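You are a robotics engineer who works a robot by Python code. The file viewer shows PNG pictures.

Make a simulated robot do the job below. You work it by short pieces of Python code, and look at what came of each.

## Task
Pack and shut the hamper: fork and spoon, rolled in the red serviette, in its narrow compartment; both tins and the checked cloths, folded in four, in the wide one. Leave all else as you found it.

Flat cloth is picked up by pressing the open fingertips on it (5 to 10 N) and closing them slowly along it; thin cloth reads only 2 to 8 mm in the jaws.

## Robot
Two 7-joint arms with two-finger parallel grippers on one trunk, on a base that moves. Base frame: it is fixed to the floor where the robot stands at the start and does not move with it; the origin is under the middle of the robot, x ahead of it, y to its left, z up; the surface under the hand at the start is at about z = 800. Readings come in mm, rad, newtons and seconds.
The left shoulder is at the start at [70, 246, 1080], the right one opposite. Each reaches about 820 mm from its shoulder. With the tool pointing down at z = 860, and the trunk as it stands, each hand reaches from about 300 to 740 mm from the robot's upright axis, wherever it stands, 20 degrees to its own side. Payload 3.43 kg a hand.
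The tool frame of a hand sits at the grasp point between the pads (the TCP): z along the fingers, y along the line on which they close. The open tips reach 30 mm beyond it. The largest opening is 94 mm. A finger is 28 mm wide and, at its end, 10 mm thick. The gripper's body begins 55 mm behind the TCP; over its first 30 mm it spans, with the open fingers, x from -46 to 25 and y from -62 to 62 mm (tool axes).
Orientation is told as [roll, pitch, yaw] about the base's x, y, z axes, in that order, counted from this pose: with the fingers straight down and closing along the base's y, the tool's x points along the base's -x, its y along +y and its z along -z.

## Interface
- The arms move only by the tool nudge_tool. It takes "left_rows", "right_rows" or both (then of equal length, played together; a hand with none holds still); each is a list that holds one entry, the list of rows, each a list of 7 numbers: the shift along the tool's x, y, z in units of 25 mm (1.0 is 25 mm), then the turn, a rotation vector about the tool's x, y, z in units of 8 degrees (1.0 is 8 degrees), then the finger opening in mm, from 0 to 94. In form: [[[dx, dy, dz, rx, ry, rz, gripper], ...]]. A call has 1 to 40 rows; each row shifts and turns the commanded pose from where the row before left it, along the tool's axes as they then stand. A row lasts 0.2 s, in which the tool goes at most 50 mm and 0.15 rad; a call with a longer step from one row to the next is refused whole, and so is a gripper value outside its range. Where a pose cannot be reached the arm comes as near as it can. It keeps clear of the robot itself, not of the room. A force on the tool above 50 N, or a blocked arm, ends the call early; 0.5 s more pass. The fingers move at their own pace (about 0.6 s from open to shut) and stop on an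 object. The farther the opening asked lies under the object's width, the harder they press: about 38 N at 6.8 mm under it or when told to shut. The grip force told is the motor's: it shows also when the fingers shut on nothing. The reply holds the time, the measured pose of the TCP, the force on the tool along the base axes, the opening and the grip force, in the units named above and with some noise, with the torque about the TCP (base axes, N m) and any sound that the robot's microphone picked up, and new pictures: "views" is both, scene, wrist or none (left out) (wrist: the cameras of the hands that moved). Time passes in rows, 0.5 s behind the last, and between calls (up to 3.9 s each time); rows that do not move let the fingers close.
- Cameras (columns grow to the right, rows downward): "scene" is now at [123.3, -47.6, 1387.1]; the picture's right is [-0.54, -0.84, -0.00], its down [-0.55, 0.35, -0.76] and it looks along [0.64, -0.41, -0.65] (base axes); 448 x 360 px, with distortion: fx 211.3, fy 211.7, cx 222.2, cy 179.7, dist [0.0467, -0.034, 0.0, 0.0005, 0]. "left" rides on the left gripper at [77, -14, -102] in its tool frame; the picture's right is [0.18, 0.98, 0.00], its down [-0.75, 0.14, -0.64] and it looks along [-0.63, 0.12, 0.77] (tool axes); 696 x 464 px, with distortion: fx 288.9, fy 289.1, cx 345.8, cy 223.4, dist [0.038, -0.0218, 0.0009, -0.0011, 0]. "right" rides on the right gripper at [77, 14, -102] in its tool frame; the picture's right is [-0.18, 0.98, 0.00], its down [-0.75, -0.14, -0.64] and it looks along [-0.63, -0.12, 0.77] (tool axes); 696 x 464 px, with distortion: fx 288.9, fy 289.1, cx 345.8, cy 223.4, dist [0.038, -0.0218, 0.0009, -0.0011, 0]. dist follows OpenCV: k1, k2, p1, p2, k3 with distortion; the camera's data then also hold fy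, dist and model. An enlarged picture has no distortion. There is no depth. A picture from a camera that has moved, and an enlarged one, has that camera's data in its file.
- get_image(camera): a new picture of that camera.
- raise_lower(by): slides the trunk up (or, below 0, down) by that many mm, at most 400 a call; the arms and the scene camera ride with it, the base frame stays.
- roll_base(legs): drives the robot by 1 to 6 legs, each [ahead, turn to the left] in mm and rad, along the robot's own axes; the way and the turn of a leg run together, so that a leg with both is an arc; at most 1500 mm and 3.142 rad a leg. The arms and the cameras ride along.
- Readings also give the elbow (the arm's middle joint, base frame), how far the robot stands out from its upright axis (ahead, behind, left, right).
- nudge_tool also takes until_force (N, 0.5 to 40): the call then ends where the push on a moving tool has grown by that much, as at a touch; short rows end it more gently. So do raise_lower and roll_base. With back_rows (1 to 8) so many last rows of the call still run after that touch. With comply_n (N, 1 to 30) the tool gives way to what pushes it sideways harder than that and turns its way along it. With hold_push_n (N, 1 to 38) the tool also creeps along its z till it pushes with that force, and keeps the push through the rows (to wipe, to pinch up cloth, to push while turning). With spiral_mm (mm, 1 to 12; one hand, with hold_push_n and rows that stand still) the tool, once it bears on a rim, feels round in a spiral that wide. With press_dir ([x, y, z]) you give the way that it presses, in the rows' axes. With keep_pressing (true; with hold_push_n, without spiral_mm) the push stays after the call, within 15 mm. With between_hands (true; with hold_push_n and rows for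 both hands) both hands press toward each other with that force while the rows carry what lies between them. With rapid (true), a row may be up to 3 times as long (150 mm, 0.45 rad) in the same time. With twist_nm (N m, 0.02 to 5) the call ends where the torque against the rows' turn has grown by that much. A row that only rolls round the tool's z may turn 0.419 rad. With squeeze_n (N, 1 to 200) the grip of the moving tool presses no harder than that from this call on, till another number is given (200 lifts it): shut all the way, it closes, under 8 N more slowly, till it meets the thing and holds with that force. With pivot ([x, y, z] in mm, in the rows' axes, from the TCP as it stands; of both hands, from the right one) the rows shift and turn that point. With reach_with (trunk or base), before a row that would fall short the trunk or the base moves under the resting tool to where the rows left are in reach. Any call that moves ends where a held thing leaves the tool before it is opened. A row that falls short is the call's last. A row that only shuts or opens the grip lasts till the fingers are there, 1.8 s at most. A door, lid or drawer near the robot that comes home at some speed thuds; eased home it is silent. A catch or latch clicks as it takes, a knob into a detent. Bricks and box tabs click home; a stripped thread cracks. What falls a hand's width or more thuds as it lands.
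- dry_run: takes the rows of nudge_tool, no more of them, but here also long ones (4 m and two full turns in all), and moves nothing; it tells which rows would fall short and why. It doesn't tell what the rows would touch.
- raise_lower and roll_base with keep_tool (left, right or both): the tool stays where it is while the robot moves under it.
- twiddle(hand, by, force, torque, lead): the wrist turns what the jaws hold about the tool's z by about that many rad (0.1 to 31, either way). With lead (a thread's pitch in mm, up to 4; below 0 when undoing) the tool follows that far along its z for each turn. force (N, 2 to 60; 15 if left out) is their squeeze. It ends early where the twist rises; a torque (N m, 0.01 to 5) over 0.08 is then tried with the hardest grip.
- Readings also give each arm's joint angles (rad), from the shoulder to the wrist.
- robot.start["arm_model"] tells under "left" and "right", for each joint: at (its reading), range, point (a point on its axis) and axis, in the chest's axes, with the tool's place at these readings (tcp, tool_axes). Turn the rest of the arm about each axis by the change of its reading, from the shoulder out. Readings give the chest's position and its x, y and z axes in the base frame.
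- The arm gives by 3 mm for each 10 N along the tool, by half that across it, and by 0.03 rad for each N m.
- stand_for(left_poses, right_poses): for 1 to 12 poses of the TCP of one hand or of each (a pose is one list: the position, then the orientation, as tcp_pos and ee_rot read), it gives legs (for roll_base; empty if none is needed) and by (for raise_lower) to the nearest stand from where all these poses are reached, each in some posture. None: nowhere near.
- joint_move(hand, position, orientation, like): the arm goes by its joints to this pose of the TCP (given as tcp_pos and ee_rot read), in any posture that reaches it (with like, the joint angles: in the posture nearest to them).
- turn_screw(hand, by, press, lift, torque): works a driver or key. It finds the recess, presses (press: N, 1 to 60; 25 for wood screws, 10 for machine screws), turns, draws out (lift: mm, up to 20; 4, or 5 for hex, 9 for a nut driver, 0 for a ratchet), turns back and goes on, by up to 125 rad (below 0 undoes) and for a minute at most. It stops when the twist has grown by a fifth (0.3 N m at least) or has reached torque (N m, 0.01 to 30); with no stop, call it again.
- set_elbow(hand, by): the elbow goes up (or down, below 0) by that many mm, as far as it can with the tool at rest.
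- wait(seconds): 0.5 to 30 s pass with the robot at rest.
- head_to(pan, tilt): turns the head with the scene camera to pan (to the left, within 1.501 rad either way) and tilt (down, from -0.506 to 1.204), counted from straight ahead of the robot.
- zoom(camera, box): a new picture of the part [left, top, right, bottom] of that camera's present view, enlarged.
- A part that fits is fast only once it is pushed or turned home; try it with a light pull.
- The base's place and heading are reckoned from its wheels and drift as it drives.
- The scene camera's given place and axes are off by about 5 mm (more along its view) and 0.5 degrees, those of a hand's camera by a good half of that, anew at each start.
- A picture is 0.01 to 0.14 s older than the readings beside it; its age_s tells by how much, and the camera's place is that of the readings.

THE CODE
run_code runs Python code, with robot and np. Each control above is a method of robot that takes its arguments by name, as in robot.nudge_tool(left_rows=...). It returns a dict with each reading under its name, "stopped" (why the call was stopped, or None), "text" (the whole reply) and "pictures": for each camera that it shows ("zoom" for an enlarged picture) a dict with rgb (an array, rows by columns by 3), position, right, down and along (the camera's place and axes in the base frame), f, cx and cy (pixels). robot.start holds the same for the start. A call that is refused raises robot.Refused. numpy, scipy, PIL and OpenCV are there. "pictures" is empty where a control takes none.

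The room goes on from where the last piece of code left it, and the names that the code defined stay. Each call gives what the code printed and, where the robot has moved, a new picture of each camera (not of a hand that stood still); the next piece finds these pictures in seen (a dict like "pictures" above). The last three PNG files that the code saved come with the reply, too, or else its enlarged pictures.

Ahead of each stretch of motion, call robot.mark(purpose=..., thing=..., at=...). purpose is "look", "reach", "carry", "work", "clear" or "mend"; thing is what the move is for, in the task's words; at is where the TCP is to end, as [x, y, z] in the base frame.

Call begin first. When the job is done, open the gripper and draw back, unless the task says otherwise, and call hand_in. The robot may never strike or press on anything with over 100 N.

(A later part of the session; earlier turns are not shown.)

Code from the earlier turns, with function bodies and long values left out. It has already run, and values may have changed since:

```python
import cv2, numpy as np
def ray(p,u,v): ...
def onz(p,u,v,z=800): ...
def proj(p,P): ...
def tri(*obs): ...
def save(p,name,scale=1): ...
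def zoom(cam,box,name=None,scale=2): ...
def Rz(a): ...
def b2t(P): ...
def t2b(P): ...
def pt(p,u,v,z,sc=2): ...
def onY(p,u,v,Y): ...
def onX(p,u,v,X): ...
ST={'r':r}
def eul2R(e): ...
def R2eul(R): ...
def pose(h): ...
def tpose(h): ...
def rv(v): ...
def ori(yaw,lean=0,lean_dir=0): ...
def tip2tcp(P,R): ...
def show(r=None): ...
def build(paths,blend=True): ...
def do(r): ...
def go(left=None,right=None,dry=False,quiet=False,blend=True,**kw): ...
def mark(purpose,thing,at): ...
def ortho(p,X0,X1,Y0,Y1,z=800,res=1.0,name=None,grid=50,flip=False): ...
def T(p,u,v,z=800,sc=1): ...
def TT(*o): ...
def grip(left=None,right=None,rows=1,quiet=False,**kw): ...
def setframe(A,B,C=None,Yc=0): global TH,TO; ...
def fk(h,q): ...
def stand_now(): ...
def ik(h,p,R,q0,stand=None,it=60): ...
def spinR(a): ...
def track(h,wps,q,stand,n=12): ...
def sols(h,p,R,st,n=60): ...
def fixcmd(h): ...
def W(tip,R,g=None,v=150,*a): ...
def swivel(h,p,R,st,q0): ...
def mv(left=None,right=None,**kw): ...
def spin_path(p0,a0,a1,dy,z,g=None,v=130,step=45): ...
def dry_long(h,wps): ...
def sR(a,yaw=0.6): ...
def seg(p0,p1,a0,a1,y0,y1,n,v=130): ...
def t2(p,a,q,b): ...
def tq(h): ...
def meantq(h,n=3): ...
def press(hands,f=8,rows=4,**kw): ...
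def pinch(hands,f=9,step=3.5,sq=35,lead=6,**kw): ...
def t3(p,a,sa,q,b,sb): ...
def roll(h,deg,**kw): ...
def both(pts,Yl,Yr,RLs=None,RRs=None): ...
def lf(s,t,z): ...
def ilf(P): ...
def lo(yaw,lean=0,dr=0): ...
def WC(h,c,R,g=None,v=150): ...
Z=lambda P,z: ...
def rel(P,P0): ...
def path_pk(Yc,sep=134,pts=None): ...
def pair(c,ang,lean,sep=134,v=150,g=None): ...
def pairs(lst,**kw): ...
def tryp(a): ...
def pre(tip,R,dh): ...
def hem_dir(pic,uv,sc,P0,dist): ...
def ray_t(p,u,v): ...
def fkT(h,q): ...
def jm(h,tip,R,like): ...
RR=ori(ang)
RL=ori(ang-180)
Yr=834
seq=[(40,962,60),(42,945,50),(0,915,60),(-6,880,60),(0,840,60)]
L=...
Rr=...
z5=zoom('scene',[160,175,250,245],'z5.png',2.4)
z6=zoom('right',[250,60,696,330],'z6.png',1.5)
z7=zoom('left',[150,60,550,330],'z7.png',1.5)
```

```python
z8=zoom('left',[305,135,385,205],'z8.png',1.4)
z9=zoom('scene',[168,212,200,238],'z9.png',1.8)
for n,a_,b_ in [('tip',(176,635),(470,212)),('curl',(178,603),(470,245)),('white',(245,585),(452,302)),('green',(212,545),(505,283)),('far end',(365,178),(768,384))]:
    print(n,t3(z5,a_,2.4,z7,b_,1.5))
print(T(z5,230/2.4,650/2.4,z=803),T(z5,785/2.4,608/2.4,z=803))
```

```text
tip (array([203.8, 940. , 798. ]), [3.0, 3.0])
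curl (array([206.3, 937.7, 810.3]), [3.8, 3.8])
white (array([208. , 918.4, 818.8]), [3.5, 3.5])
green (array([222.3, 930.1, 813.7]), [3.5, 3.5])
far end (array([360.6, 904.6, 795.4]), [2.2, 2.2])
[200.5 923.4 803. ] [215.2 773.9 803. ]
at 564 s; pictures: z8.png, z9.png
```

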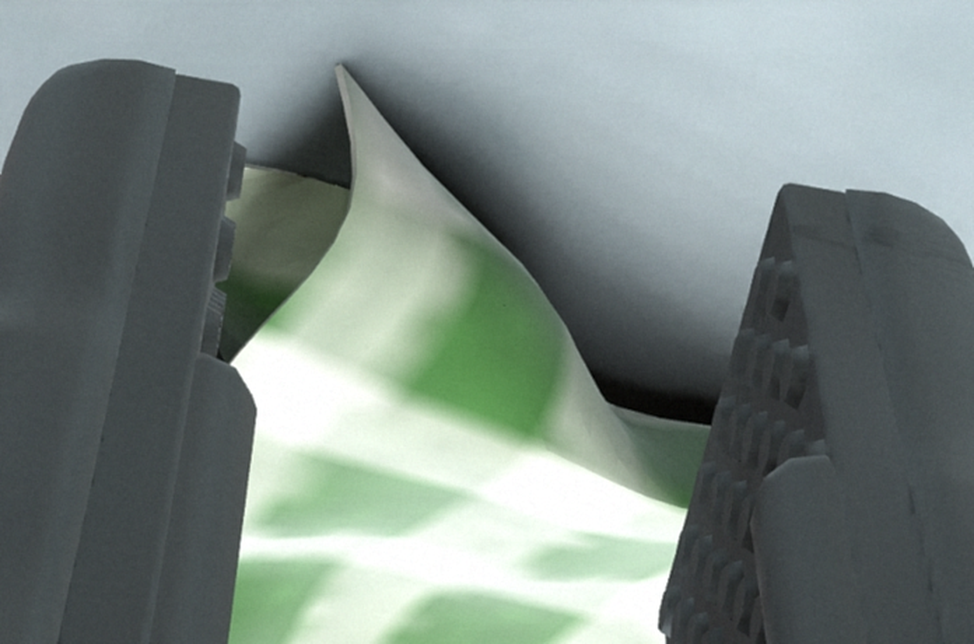

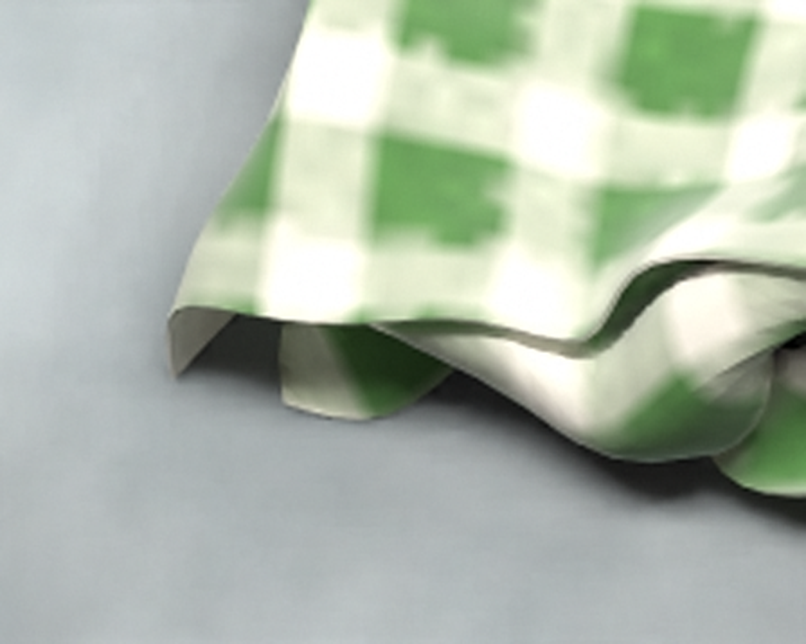

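```python
RL=ori(-55)
cp=np.array([212.,927.,0])
mark('mend','green checked cloth (left outer corner)',Z(cp,836))
r=mv(left=[W(Z(cp+[-5,12,0],850),ori(-58,4,-70),46,120),W(Z(cp,807),RL,46,60)],right=[W([170,700,885],ori(45),28,60),W([165,690,885],ori(45),28,60)])
z8=zoom('left',[260,70,450,230],'z8.png',1.4)
z9=zoom('scene',[160,200,210,242],'z9.png',1.8)
```

```text
left tcp [212.7 927.3 836.6] tip [212.4 927.4 806.6] z [  -1.    1. -100.] x [-57.  82.   1.] w 46.0 gf 0.0 F [-0.3  0.2  1.2] q [1.52, 0.77, 1.29, 1.94, -1.26, -1.55, 0.67] elb [  64.6 1211.4 1123. ]
right tcp [166.3 689.8 913.9] tip [166.2 689.8 883.9] z [  -0.    0. -100.] x [-71. -71.   0.] w 27.0 gf 0.1 F [ 0.2  1.7 -0.8] q [2.32, 0.38, 0.72, 2.13, -0.85, -0.99, 0.76] elb [  67.6  447.3 1315. ]
base [-227.5  776.7] 360.6 chest z 1143.1 t 566.1
>> left joints allow a turn about the tool's z of: [3.665, -3.665]
>> right joints allow a turn about the tool's z of: [3.316, -4.189]
at 566 s; pictures: scene, right, left, z8.png, z9.png
```

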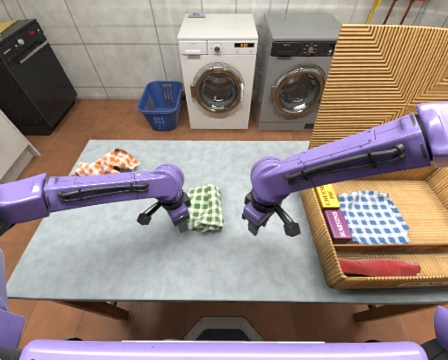

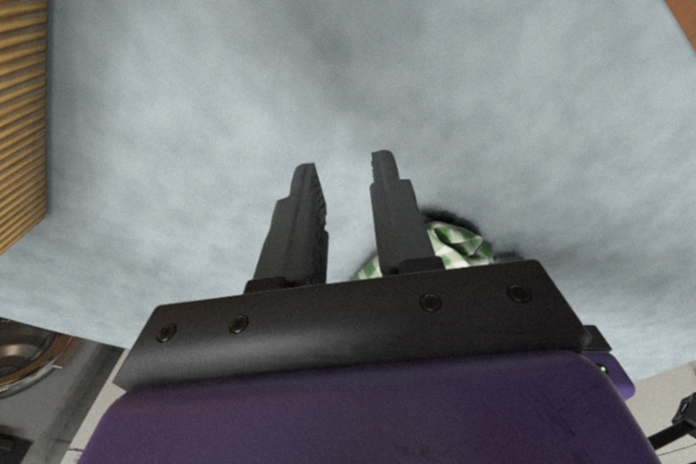

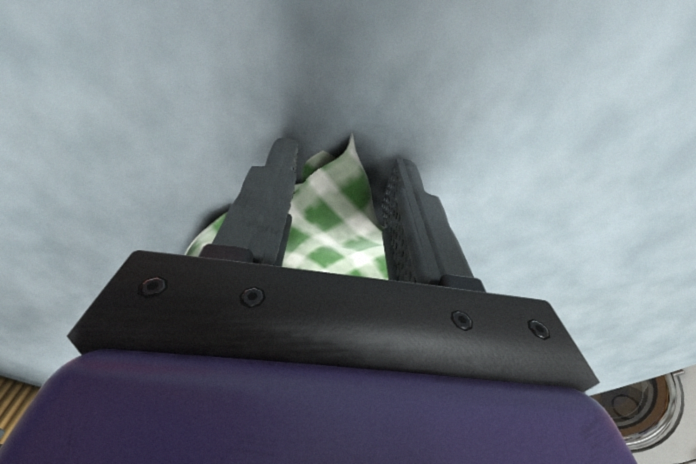

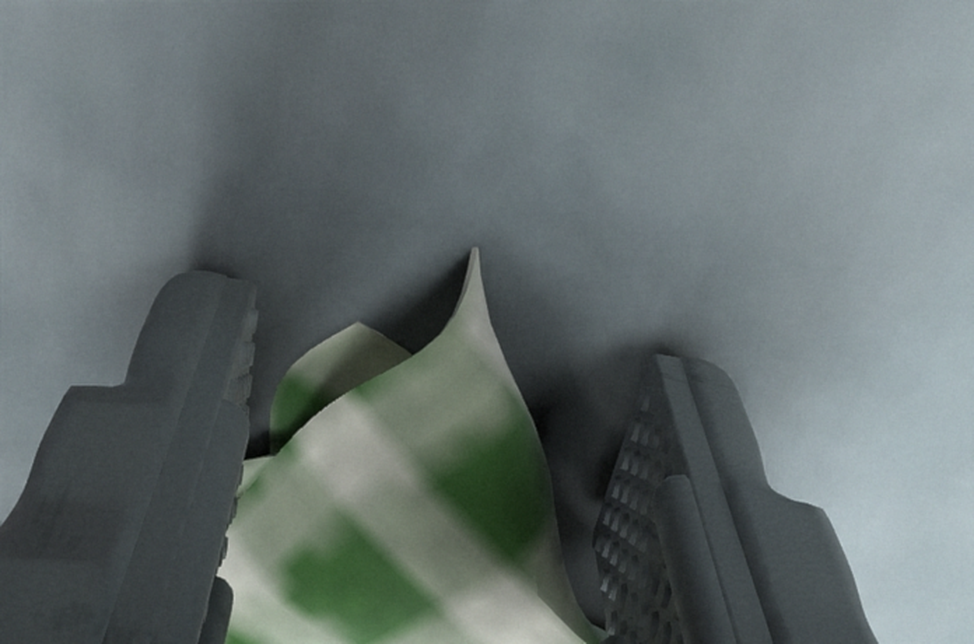

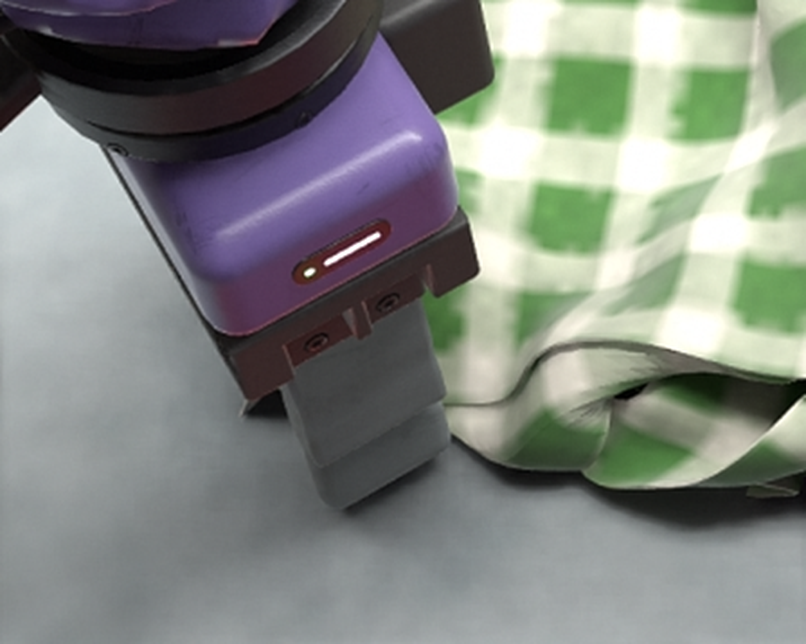

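```python
p,R=tpose('left'); tip=p+30*R[:,2]
r=mv(left=[W(tip+R@np.array([0,1,-2.5]),RL,30,20,0.8),W(tip+R@np.array([0,2,-2.5]),RL,0,20,1.6)],quiet=True,squeeze_n=35)
r=grip(left=0,rows=2)
z8=zoom('left',[260,70,450,230],'z8.png',1.4)
z9=zoom('scene',[160,200,210,242],'z9.png',1.8)
```

```text
left tcp [214.6 928.3 839.1] tip [214.3 928.4 809.1] z [  -1.    0. -100.] x [-57.  82.   1.] w 2.7 gf 37.8 F [-0.4  0.1  1.4] q [1.52, 0.77, 1.29, 1.93, -1.25, -1.55, 0.66] elb [  64.6 1211.4 1125. ]
right tcp [166.3 689.8 913.9] tip [166.2 689.8 883.9] z [  -0.    0. -100.] x [-71. -71.   0.] w 27.0 gf 0.2 F [ 0.2  1.3 -0.4] q [2.32, 0.38, 0.72, 2.13, -0.85, -0.99, 0.76] elb [  67.6  447.3 1315. ]
base [-227.5  776.7] 360.6 chest z 1143.1 t 576.3
>> left_mean force: [0.19, -0.35, 1.24]
>> right_mean force: [-0.65, -1.41, -0.65]
>> left joints allow a turn about the tool's z of: [3.665, -3.665]
at 576 s; pictures: scene, left, z8.png, z9.png
```

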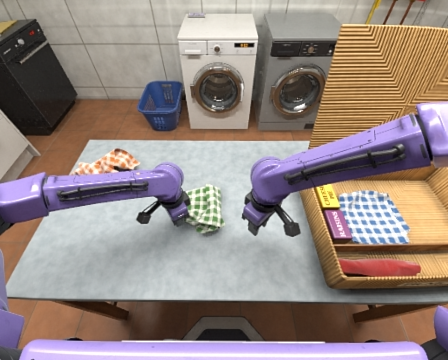

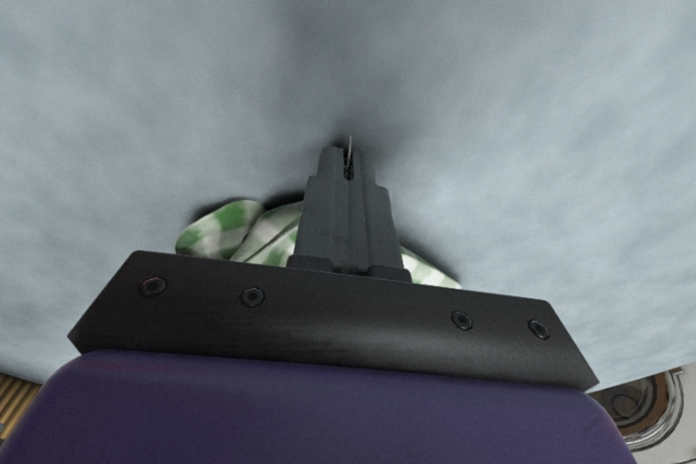

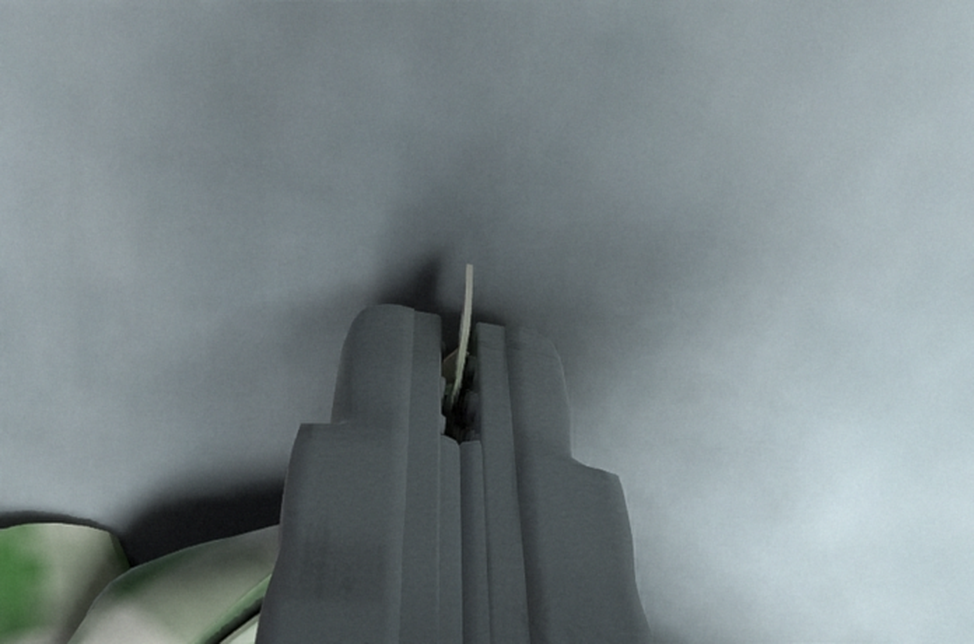

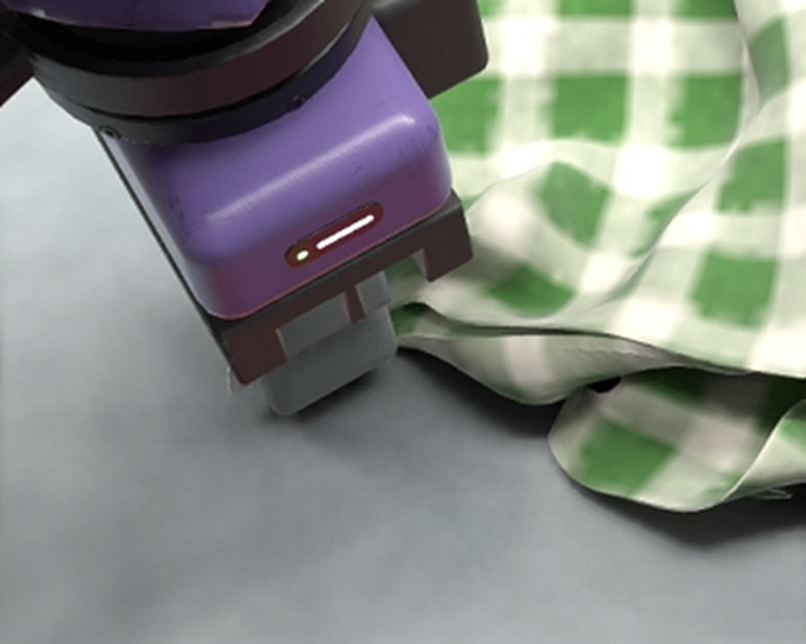

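```python
L=[W([214,935,860],RL,0,80),W([212,1010,930],ori(-65),0,130)]
mark('mend','green checked cloth (straighten hem)',L[-1][0])
r=mv(left=L)
z9=zoom('scene',[125,165,250,250],'z9.png',2.4)
z8=zoom('left',[150,30,520,280],'z8.png',1.4)
```

```text
left tcp [ 213.3 1008.6  960.3] tip [ 213.1 1008.7  930.3] z [  -1.    0. -100.] x [-42.  91.   1.] w 2.7 gf 38.3 F [-0.7  0.1  0.5] q [1.74, 1.06, 1.4, 2.06, -0.92, -1.84, 0.41] elb [   1.7 1266.7 1168. ]
right tcp [166.3 689.8 913.8] tip [166.2 689.8 883.8] z [  -0.    0. -100.] x [-71. -71.   0.] w 27.0 gf 0.1 F [-0.2  1.7 -0.7] q [2.32, 0.38, 0.72, 2.13, -0.85, -0.99, 0.76] elb [  68.5  447.8 1315. ]
base [-227.5  776.7] 360.6 chest z 1144.5 t 578.7
>> left joints allow a turn about the tool's z of: [4.014, -4.189]
at 579 s; pictures: scene, left, z9.png, z8.png
```

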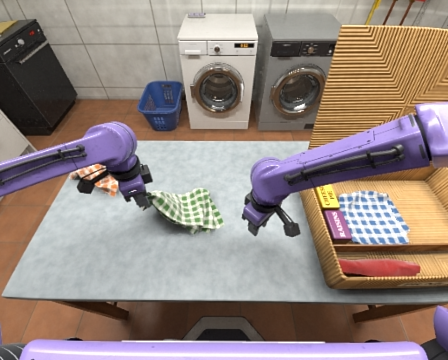

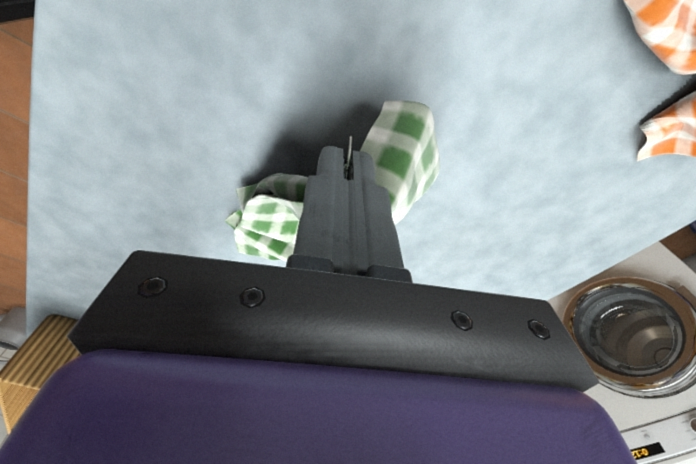

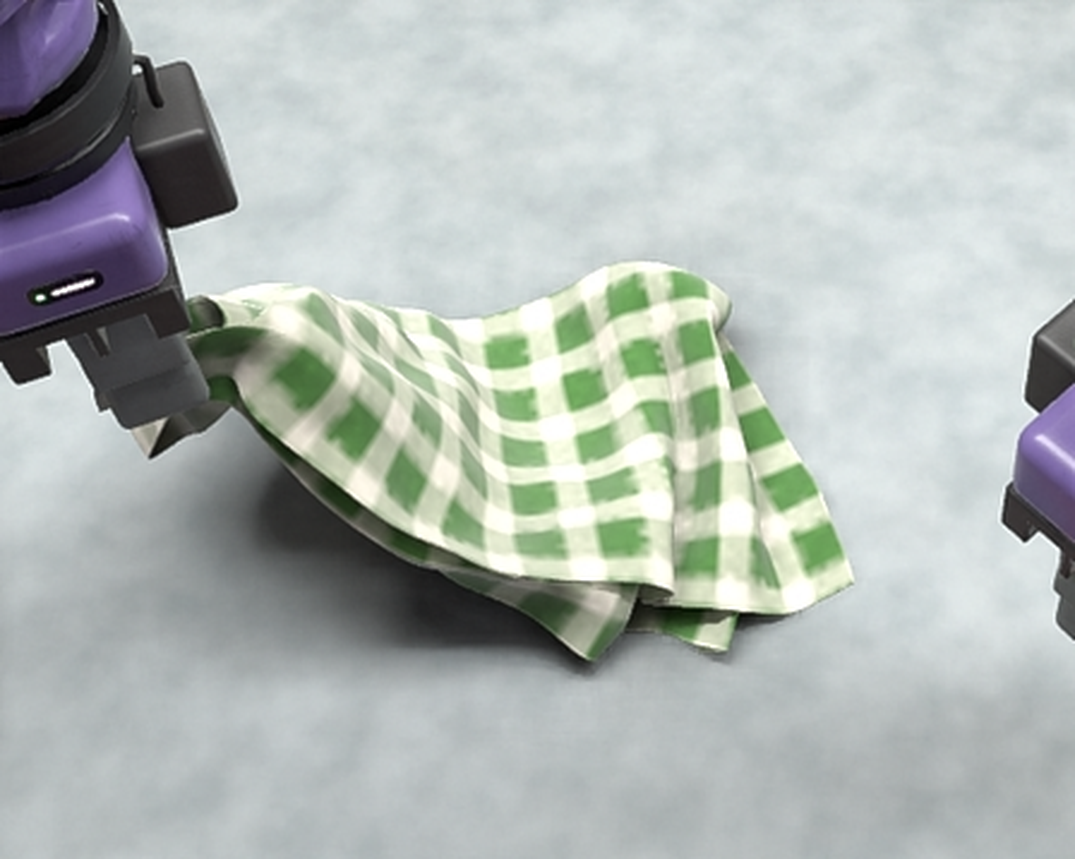

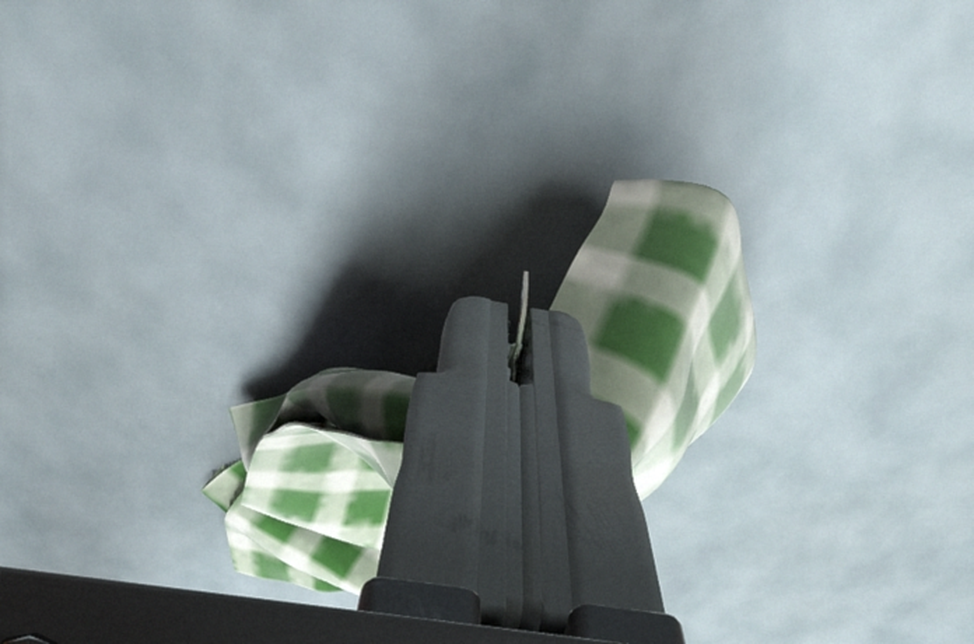

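```python
z7=zoom('scene',[130,190,175,226],'z7.png',2.2)
z6=zoom('right',[330,190,696,400],'z6.png',1.5)
for n,uv in [('outer R',(853,582)),('hem',(790,612)),('side',(820,495)),('inner R',(728,652)),('lobe',(590,660)),('lobe in',(580,615)),('outer hem',(560,582))]:
    print(n,T(z9,uv[0]/2.4,uv[1]/2.4,z=804))
```

```text
outer R [214.6 778.6 804. ]
hem [202.1 802.  804. ]
side [251.4 791.8 804. ]
inner R [185.9 824.3 804. ]
lobe [182.  874.7 804. ]
lobe in [199.7 880.1 804. ]
outer hem [212.9 889.  804. ]
at 579 s; pictures: z7.png, z6.png
```

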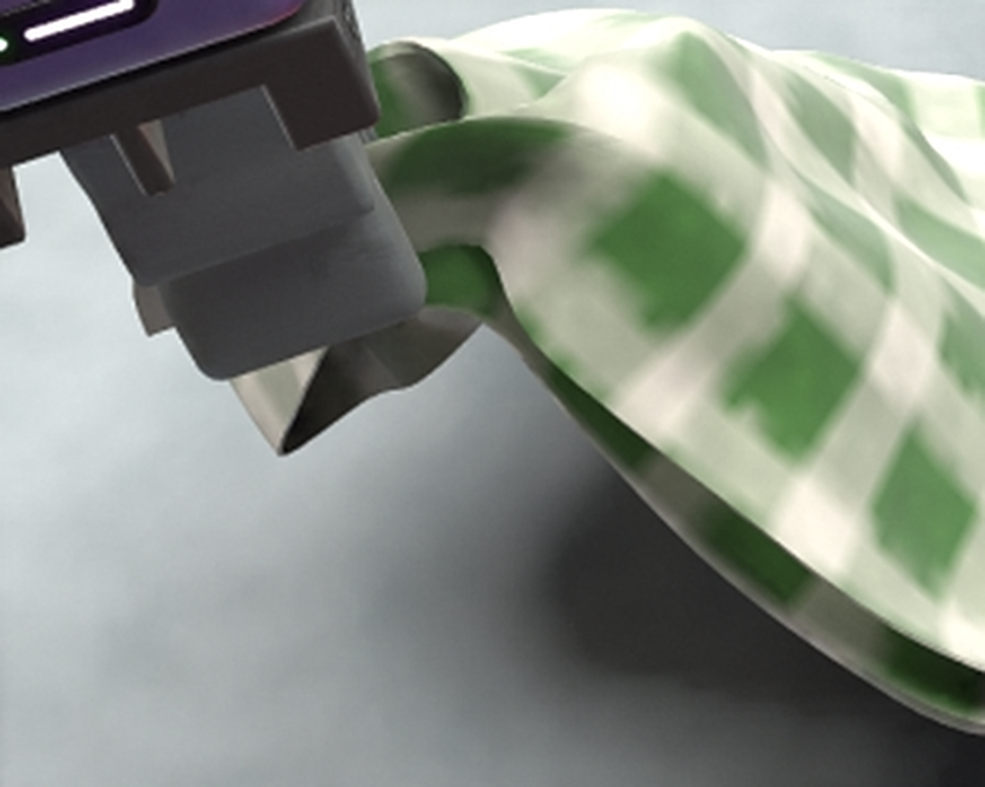

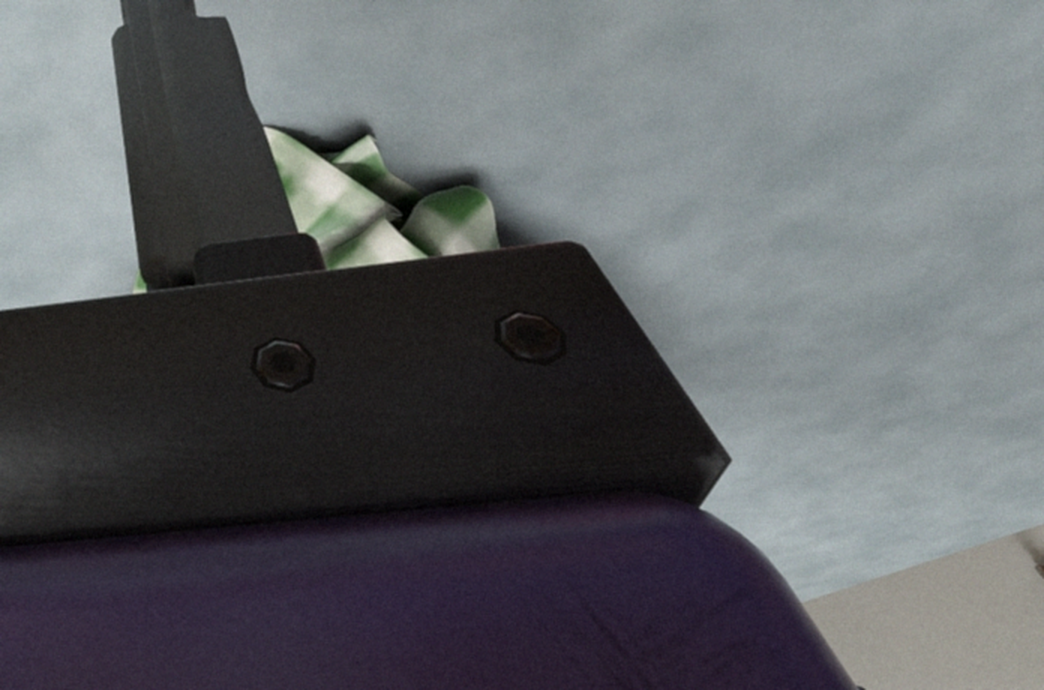

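```python
RR=ori(90,0,0)
mark('mend','green checked cloth (pin inner layer)',[191,879,833])
r=mv(right=[W([175,820,870],ori(75),6,170),W([190,879,835],RR,0,110)])
z6=zoom('right',[230,60,520,260],'z6.png',1.4)
z9=zoom('scene',[150,190,240,250],'z9.png',2.2)
```

```text
left tcp [ 213.6 1009.1  960.1] tip [ 213.4 1009.2  930.1] z [  -1.    0. -100.] x [-42.  91.   1.] w 2.7 gf 38.3 F [-0.3 -0.3  0.3] q [1.75, 1.06, 1.4, 2.06, -0.92, -1.84, 0.41] elb [   1.7 1266.7 1167. ]
right tcp [190.6 879.2 863.9] tip [190.5 879.  833.9] z [  -0.   -1. -100.] x [  -0. -100.    1.] w 0.0 gf 29.6 F [0.2 1.2 0.2] q [1.89, -0.11, 1.0, 1.51, -0.82, -1.21, 0.19] elb [ 122.2  595.2 1218. ]
base [-227.5  776.7] 360.6 chest z 1142.5 t 581.2
>> right joints allow a turn about the tool's z of: [1.745, -3.491]
at 581 s; pictures: scene, right, z6.png, z9.png
```

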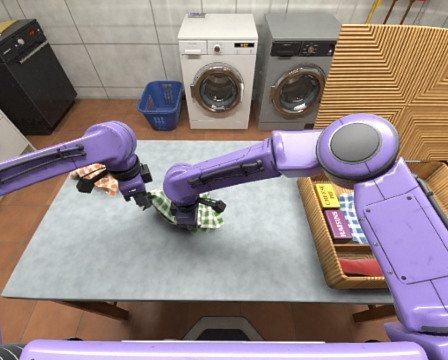

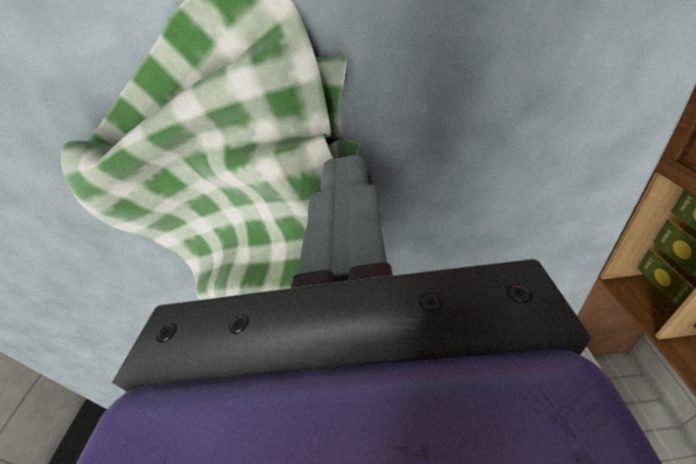

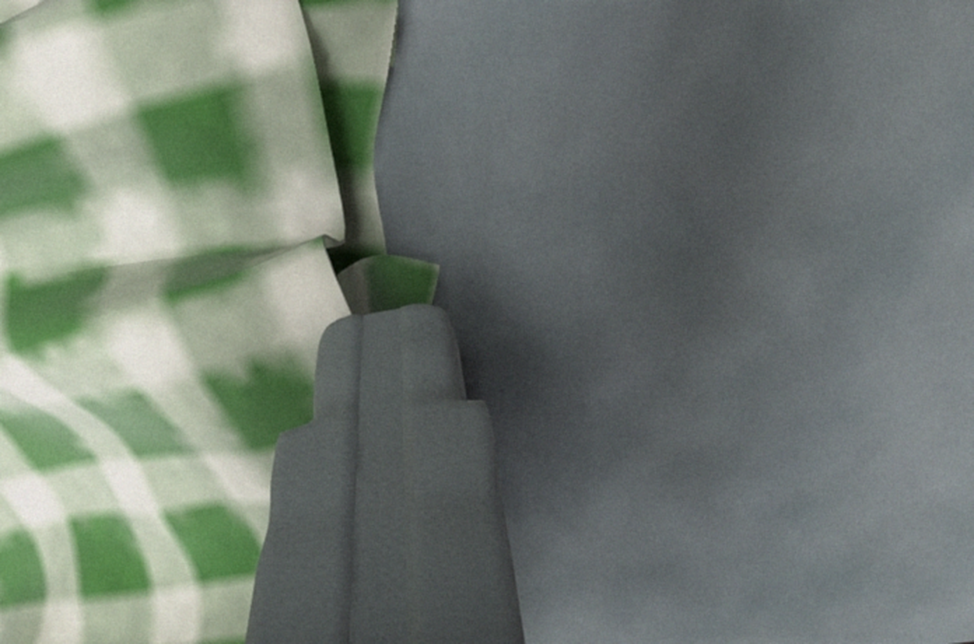

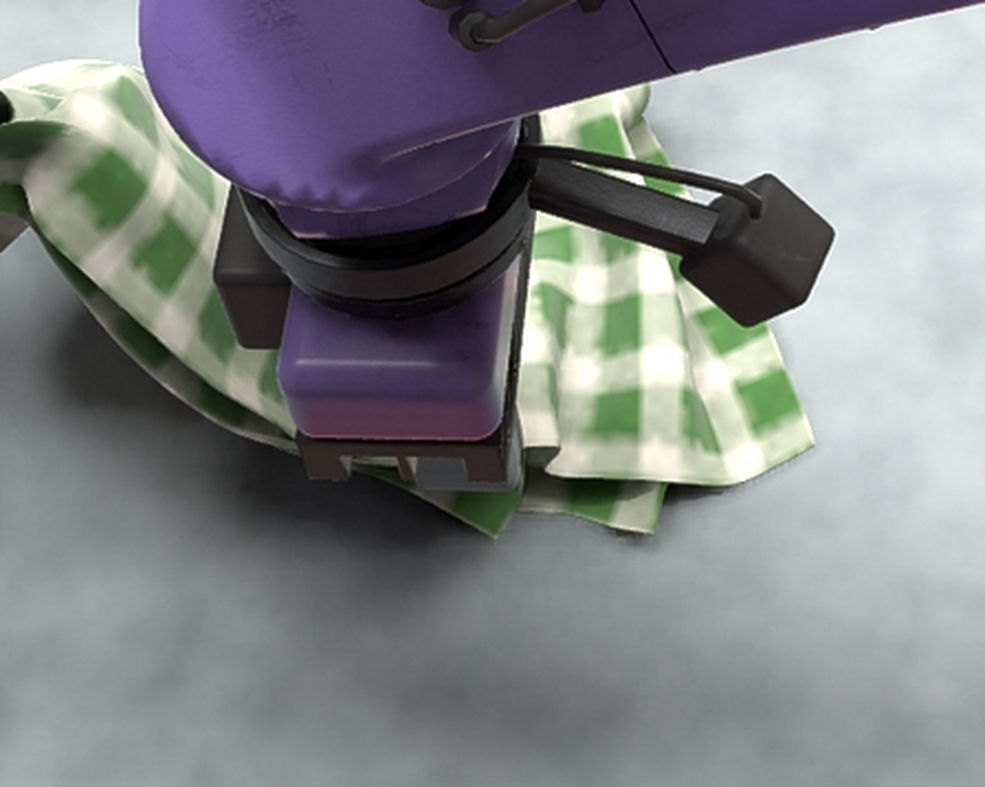

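```python
print('lobe tip',t3(z6,(438,265),1.4,z9,(497,538),2.2),'outer fold',t3(z6,(345,242),1.4,z9,(548,472),2.2),'inner corner',t3(seen['right'],(347,59),1,z9,(653,533),2.2))
for z in (815,825,832): print(z,T(z6,350/1.4,315/1.4,z=z),T(z6,325/1.4,238/1.4,z=z))
```

```text
lobe tip (array([180.6, 869.2, 814.4]), [1.2, 1.2]) outer fold (array([192.7, 854.5, 832.8]), [1.6, 1.6]) inner corner (array([179.9, 825.7, 820.6]), [2.2, 2.2])
815 [198.1 876.3 815. ] [199.1 861.8 815. ]
825 [196.6 871.4 825. ] [197.7 857.8 825. ]
832 [195.7 868.  832. ] [196.6 855.1 832. ]
at 581 s; pictures: none, as the robot has not moved
```

```python
RR=ori(90,33,0)
r=mv(right=[W([182,879,828],ori(90,28,0),0,60),W([203,879,811],RR,0,50)],quiet=True)
p,R=tpose('right'); pd=R.T@np.array([0,0,-1.])
r=press(['right'],f=12,rows=8,keep_pressing=True,press_dir=[float(x) for x in pd]); show()
z6=zoom('right',[230,60,520,260],'z6.png',1.4)
```

```text
left tcp [ 212.8 1008.6  960.3] tip [ 212.7 1008.8  930.3] z [  -0.    1. -100.] x [-42.  91.   1.] w 2.7 gf 37.7 F [-0.3 -0.   0.2] q [1.75, 1.06, 1.4, 2.06, -0.92, -1.84, 0.41] elb [   1.7 1266.7 1167. ]
right tcp [186.8 878.7 832.2] tip [203.4 878.7 807.2] z [ 55.   0. -83.] x [  -0. -100.   -0.] w 0.0 gf 29.3 F [-1.8  0.8 12.3] q [1.97, -0.3, 0.87, 1.76, -1.59, -1.18, 0.99] elb [ 103.1  644.8 1230. ]
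base [-227.5  776.7] 360.6 chest z 1143.2 t 585.8
>> left_mean force: [0.29, -0.05, 0.16]
>> right_mean force: [1.23, -1.78, 8.95]
>> right_still pressing with: 12
>> right joints allow a turn about the tool's z of: [1.92, -3.84]
at 586 s; pictures: scene, right, z6.png
```

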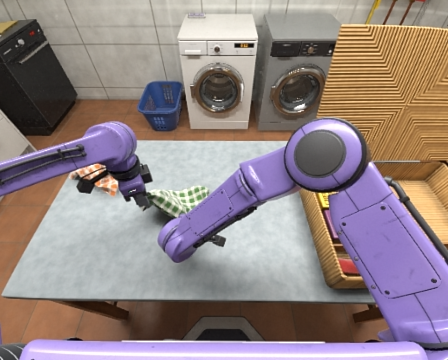

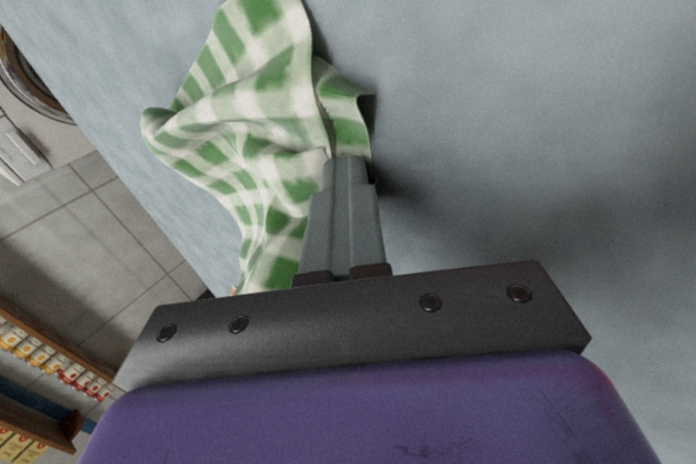

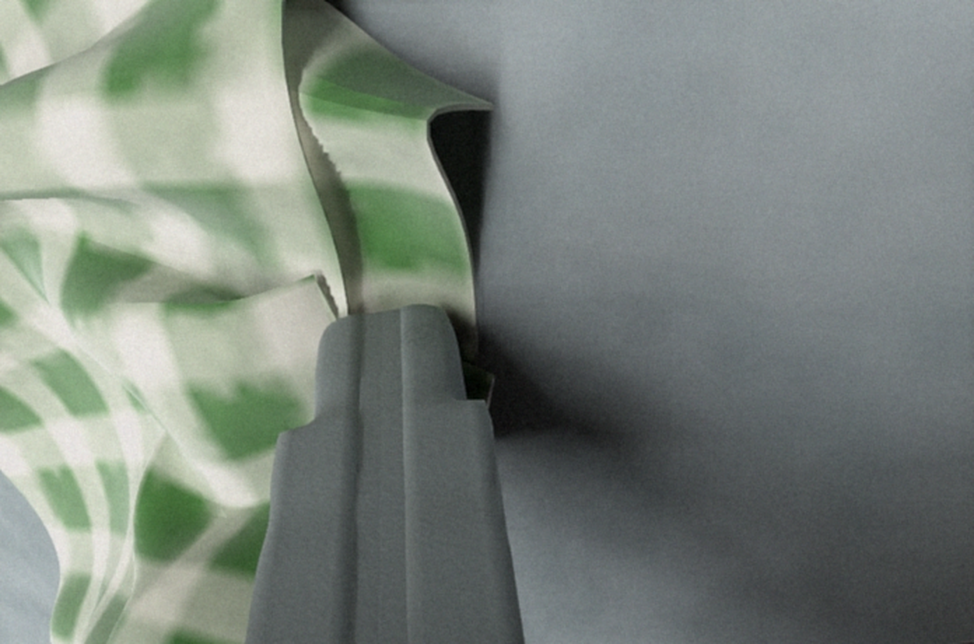

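```python
mark('mend','green checked cloth (free inner corner)',[214,1045,995])
r=grip(left=0,squeeze_n=4,rows=2)
r=mv(left=[W([214,1047,966],ori(-68),0,25)],until_force=10)
z9=zoom('scene',[110,150,230,250],'z9.png',2.2)
```

```text
left tcp [ 213.4 1009.2  959.8] tip [ 213.3 1009.4  929.8] z [  -0.    1. -100.] x [-42.  91.   1.] w 3.4 gf 6.3 F [-0.5  0.1  0.3] q [1.75, 1.06, 1.4, 2.06, -0.92, -1.84, 0.41] elb [   1.7 1266.7 1167. ]
right tcp [186.8 878.7 832.2] tip [203.3 878.7 807.2] z [ 55.   0. -83.] x [  -0. -100.   -0.] w 0.0 gf 29.4 F [-1.7  1.1 11.9] q [1.97, -0.3, 0.87, 1.76, -1.59, -1.18, 0.99] elb [ 103.1  644.8 1230. ]
base [-227.5  776.7] 360.6 chest z 1143.2 t 587.2
>> left_mean force: [0.3, -0.32, 0.25]
>> right_mean force: [1.37, -1.48, 12.05]
>> right_still pressing with: 12
>> left joints allow a turn about the tool's z of: [4.014, -4.189]
left tcp [ 216.6 1046.   996.7] tip [ 216.4 1046.1  966.7] z [  -1.    0. -100.] x [-38.  93.   1.] w 2.7 gf 3.3 F [-0.4  0.3  0.3] q [1.83, 1.15, 1.41, 2.03, -0.8, -1.95, 0.31] elb [ -21.3 1280.1 1176. ]
right tcp [186.6 879.4 832.2] tip [203.1 879.4 807.2] z [ 55.   0. -83.] x [  -0. -100.   -0.] w 0.0 gf 29.8 F [-1.4  2.8 11.7] q [1.97, -0.3, 0.87, 1.76, -1.59, -1.17, 0.99] elb [ 103.5  643.9 1230. ]
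base [-227.5  776.7] 360.7 chest z 1143.2 t 590.1
>> right_still pressing with: 12
>> left joints allow a turn about the tool's z of: [3.84, -4.363]
at 590 s; pictures: scene, left, z9.png
```

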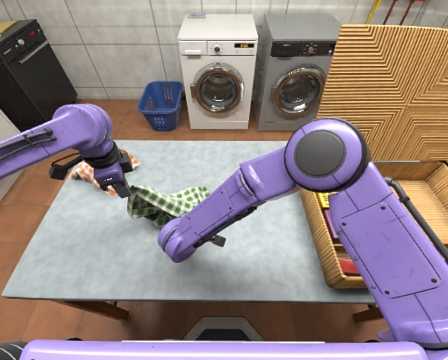

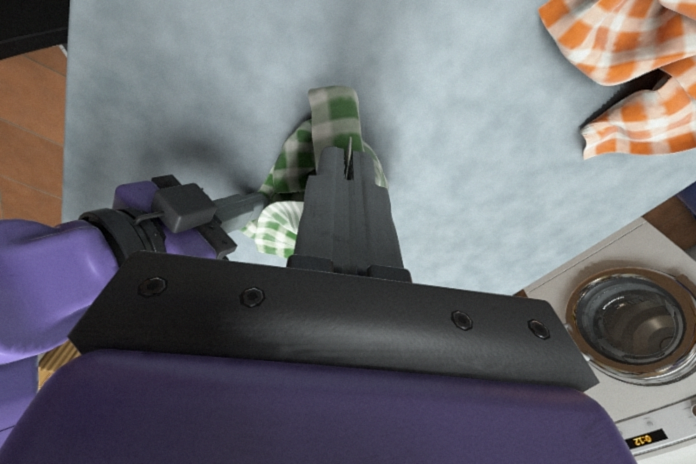

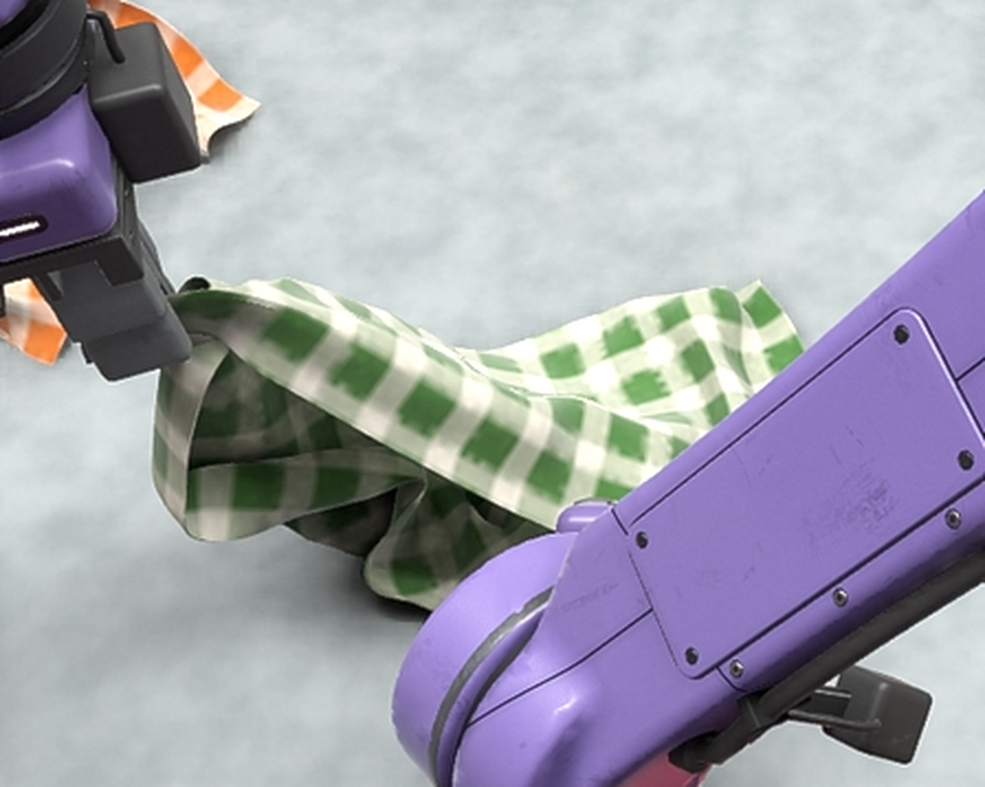

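```python
r=grip(left=0,squeeze_n=35,rows=1,quiet=True); fixcmd('right')
RR=ori(65)
mark('mend','green checked cloth (right outer corner)',[222,790,870])
r=mv(right=[W([183,879,838],ori(90,30,0),0,80),W([180,820,875],ori(78,12,0),15,150),W([205,765,860],RR,28,120)])
z6=zoom('right',[200,30,520,260],'z6.png',1.4)
z9=zoom('scene',[150,175,250,250],'z9.png',2.2)
```

```text
left tcp [ 217.2 1046.4  996.1] tip [ 217.  1046.5  966.1] z [  -1.    0. -100.] x [-37.  93.   1.] w 2.3 gf 38.1 F [-1.2 -0.   0.4] q [1.83, 1.15, 1.41, 2.03, -0.8, -1.95, 0.3] elb [ -21.3 1280.1 1176. ]
right tcp [204.2 764.9 889.3] tip [204.1 764.8 859.3] z [  -1.   -1. -100.] x [-42. -91.   1.] w 28.1 gf 0.2 F [-0.3  1.5 -1.1] q [1.94, 0.29, 1.02, 1.82, -0.94, -1.27, 0.59] elb [ 120.  479. 1231.]
base [-227.5  776.7] 360.6 chest z 1142.7 t 593.7
>> right joints allow a turn about the tool's z of: [3.142, -3.84]
at 594 s; pictures: scene, right, z6.png, z9.png
```

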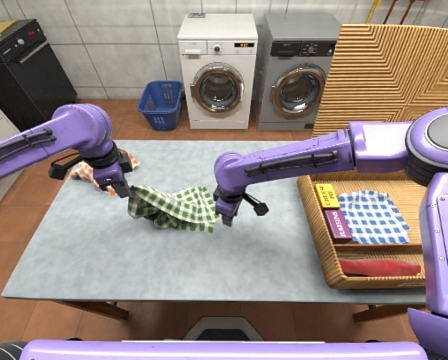

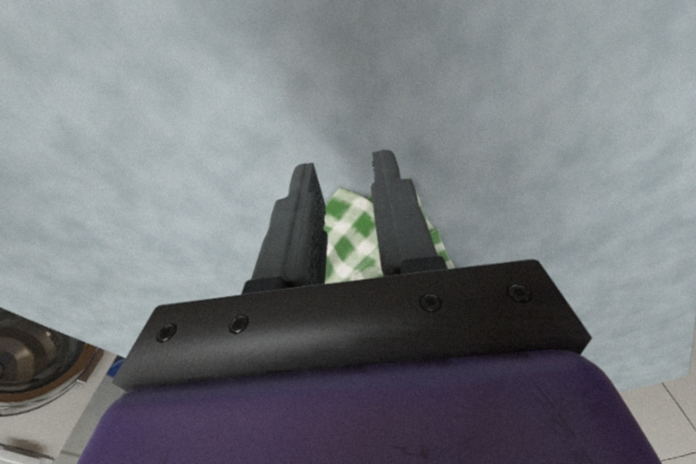

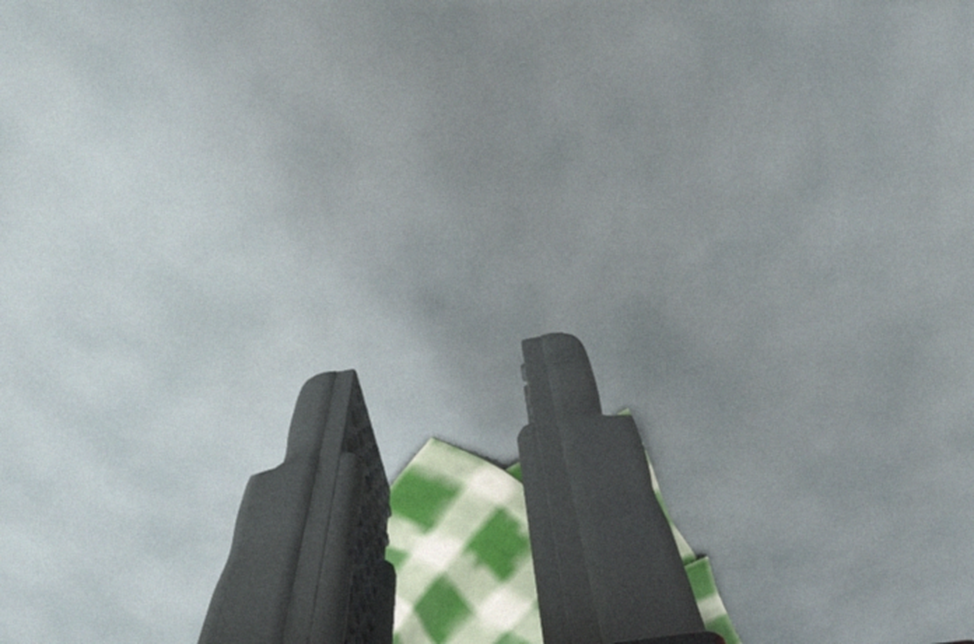

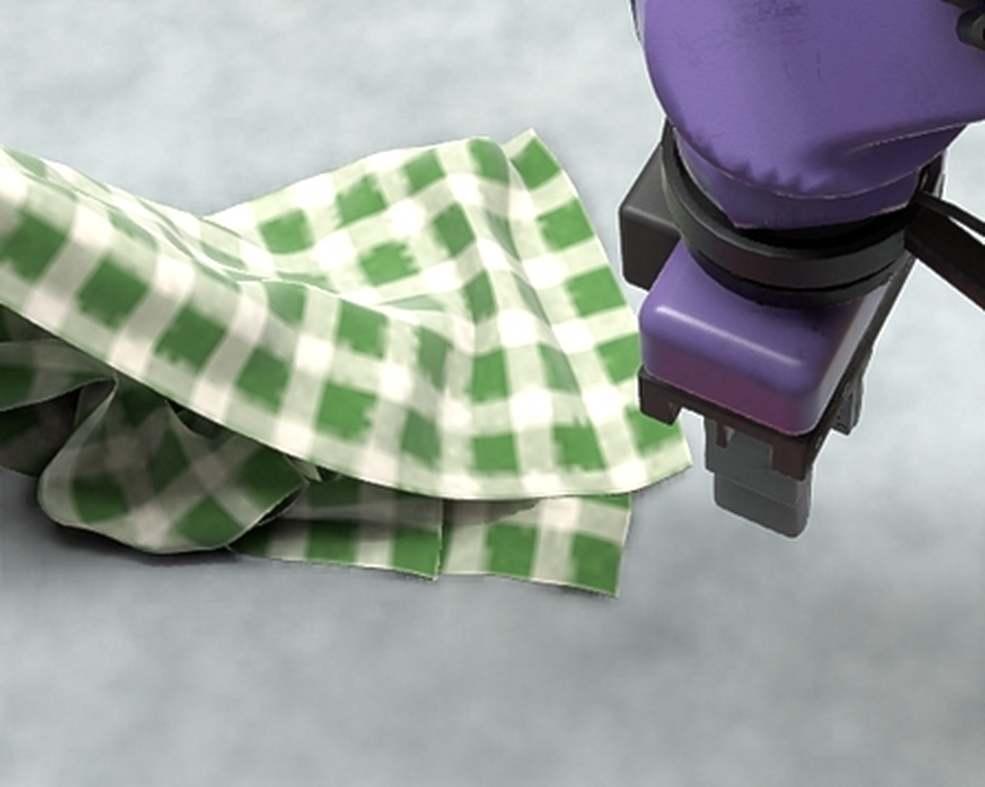

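```python
Cn,e=t3(z6,(432,437),1.4,z9,(690,466),2.2); print(Cn,e,T(z6,432/1.4,437/1.4,z=802))
sd=np.array(T(z9,600/2.2,235/2.2,z=803))-np.array(T(z9,690/2.2,466/2.2,z=803)); hd_=np.array(T(z9,630/2.2,491/2.2,z=804))-np.array(T(z9,690/2.2,466/2.2,z=803))
print(np.degrees(np.arctan2(sd[1],sd[0])),np.degrees(np.arctan2(hd_[1],hd_[0])),hd_)
print('inner edge',T(z6,508/1.4,468/1.4,z=802),T(z6,628/1.4,408/1.4,z=802))
```

```text
[229.  792.6 810.5] [0.3, 0.3] [231.9 796.7 802. ]
20.542597037926395 116.9999667295869 [-10.   19.7   1. ]
inner edge [220.5 817.4 802. ] [184.  819.6 802. ]
at 594 s; pictures: none, as the robot has not moved
```

```python
RR=ori(25)
mark('mend','green checked cloth (slide corner out)',[240,762,832])
r=mv(right=[W([238,792,835],ori(32),0,120),W([244,802,803],RR,0,50)],left=[W([217,1030,958],ori(-68),0,60),W([217,1000,950],ori(-68),0,60)],quiet=True)
p,R=tpose('right'); dv=R.T@np.array([-4,-40,0.])/25/5
rows=[[0,0,0,0,0,0,0.]]*3+[[float(dv[0]),float(dv[1]),0,0,0,0,0.]]*5
r=do(robot.nudge_tool(right_rows=[rows],hold_push_n=4)); ST['cmd'].pop('right',None); show()
p,R=tpose('right'); tip=p+30*R[:,2]
RR=ori(65)
r=mv(right=[W(tip+[0,0,14],ori(28),0,60),W(tip+[-4,8,28],RR,28,80)])
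z6=zoom('right',[200,30,520,260],'z6.png',1.4)
z9=zoom('scene',[170,180,260,250],'z9.png',2.2)
```

```text
left tcp [218.5 999.3 980.1] tip [218.3 999.4 950.1] z [  -1.    0. -100.] x [-37.  93.   1.] w 2.3 gf 38.3 F [-0.6  0.6  0.5] q [1.8, 1.02, 1.39, 2.03, -0.85, -1.87, 0.39] elb [  10.5 1259.8 1179. ]
right tcp [239.4 762.6 831.5] tip [239.2 762.6 801.5] z [  -1.   -0. -100.] x [-91. -42.   1.] w 0.0 gf 29.3 F [-0.8  2.9  3.6] q [1.89, 0.16, 0.85, 1.64, -0.92, -1.08, 1.1] elb [ 129.2  513.3 1216. ]
base [-227.5  776.7] 360.6 chest z 1143.7 t 599.3
>> right joints allow a turn about the tool's z of: [2.443, -4.363]
left tcp [218.9 999.1 979.9] tip [218.7 999.2 949.9] z [  -1.    0. -100.] x [-37.  93.   1.] w 2.3 gf 38.5 F [-0.5  0.5  0.6] q [1.8, 1.02, 1.39, 2.03, -0.86, -1.87, 0.39] elb [  10.5 1259.8 1180. ]
right tcp [234.8 768.8 857.1] tip [234.9 768.7 827.1] z [   0.   -0. -100.] x [-42. -91.   0.] w 28.1 gf 0.1 F [-0.4  1.6 -0.5] q [1.86, 0.23, 0.98, 1.68, -0.97, -1.22, 0.5] elb [ 129.3  494.5 1210. ]
base [-227.5  776.7] 360.6 chest z 1144.7 t 602.1
>> right joints allow a turn about the tool's z of: [3.142, -3.665]
at 602 s; pictures: scene, right, left, z6.png, z9.png
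```

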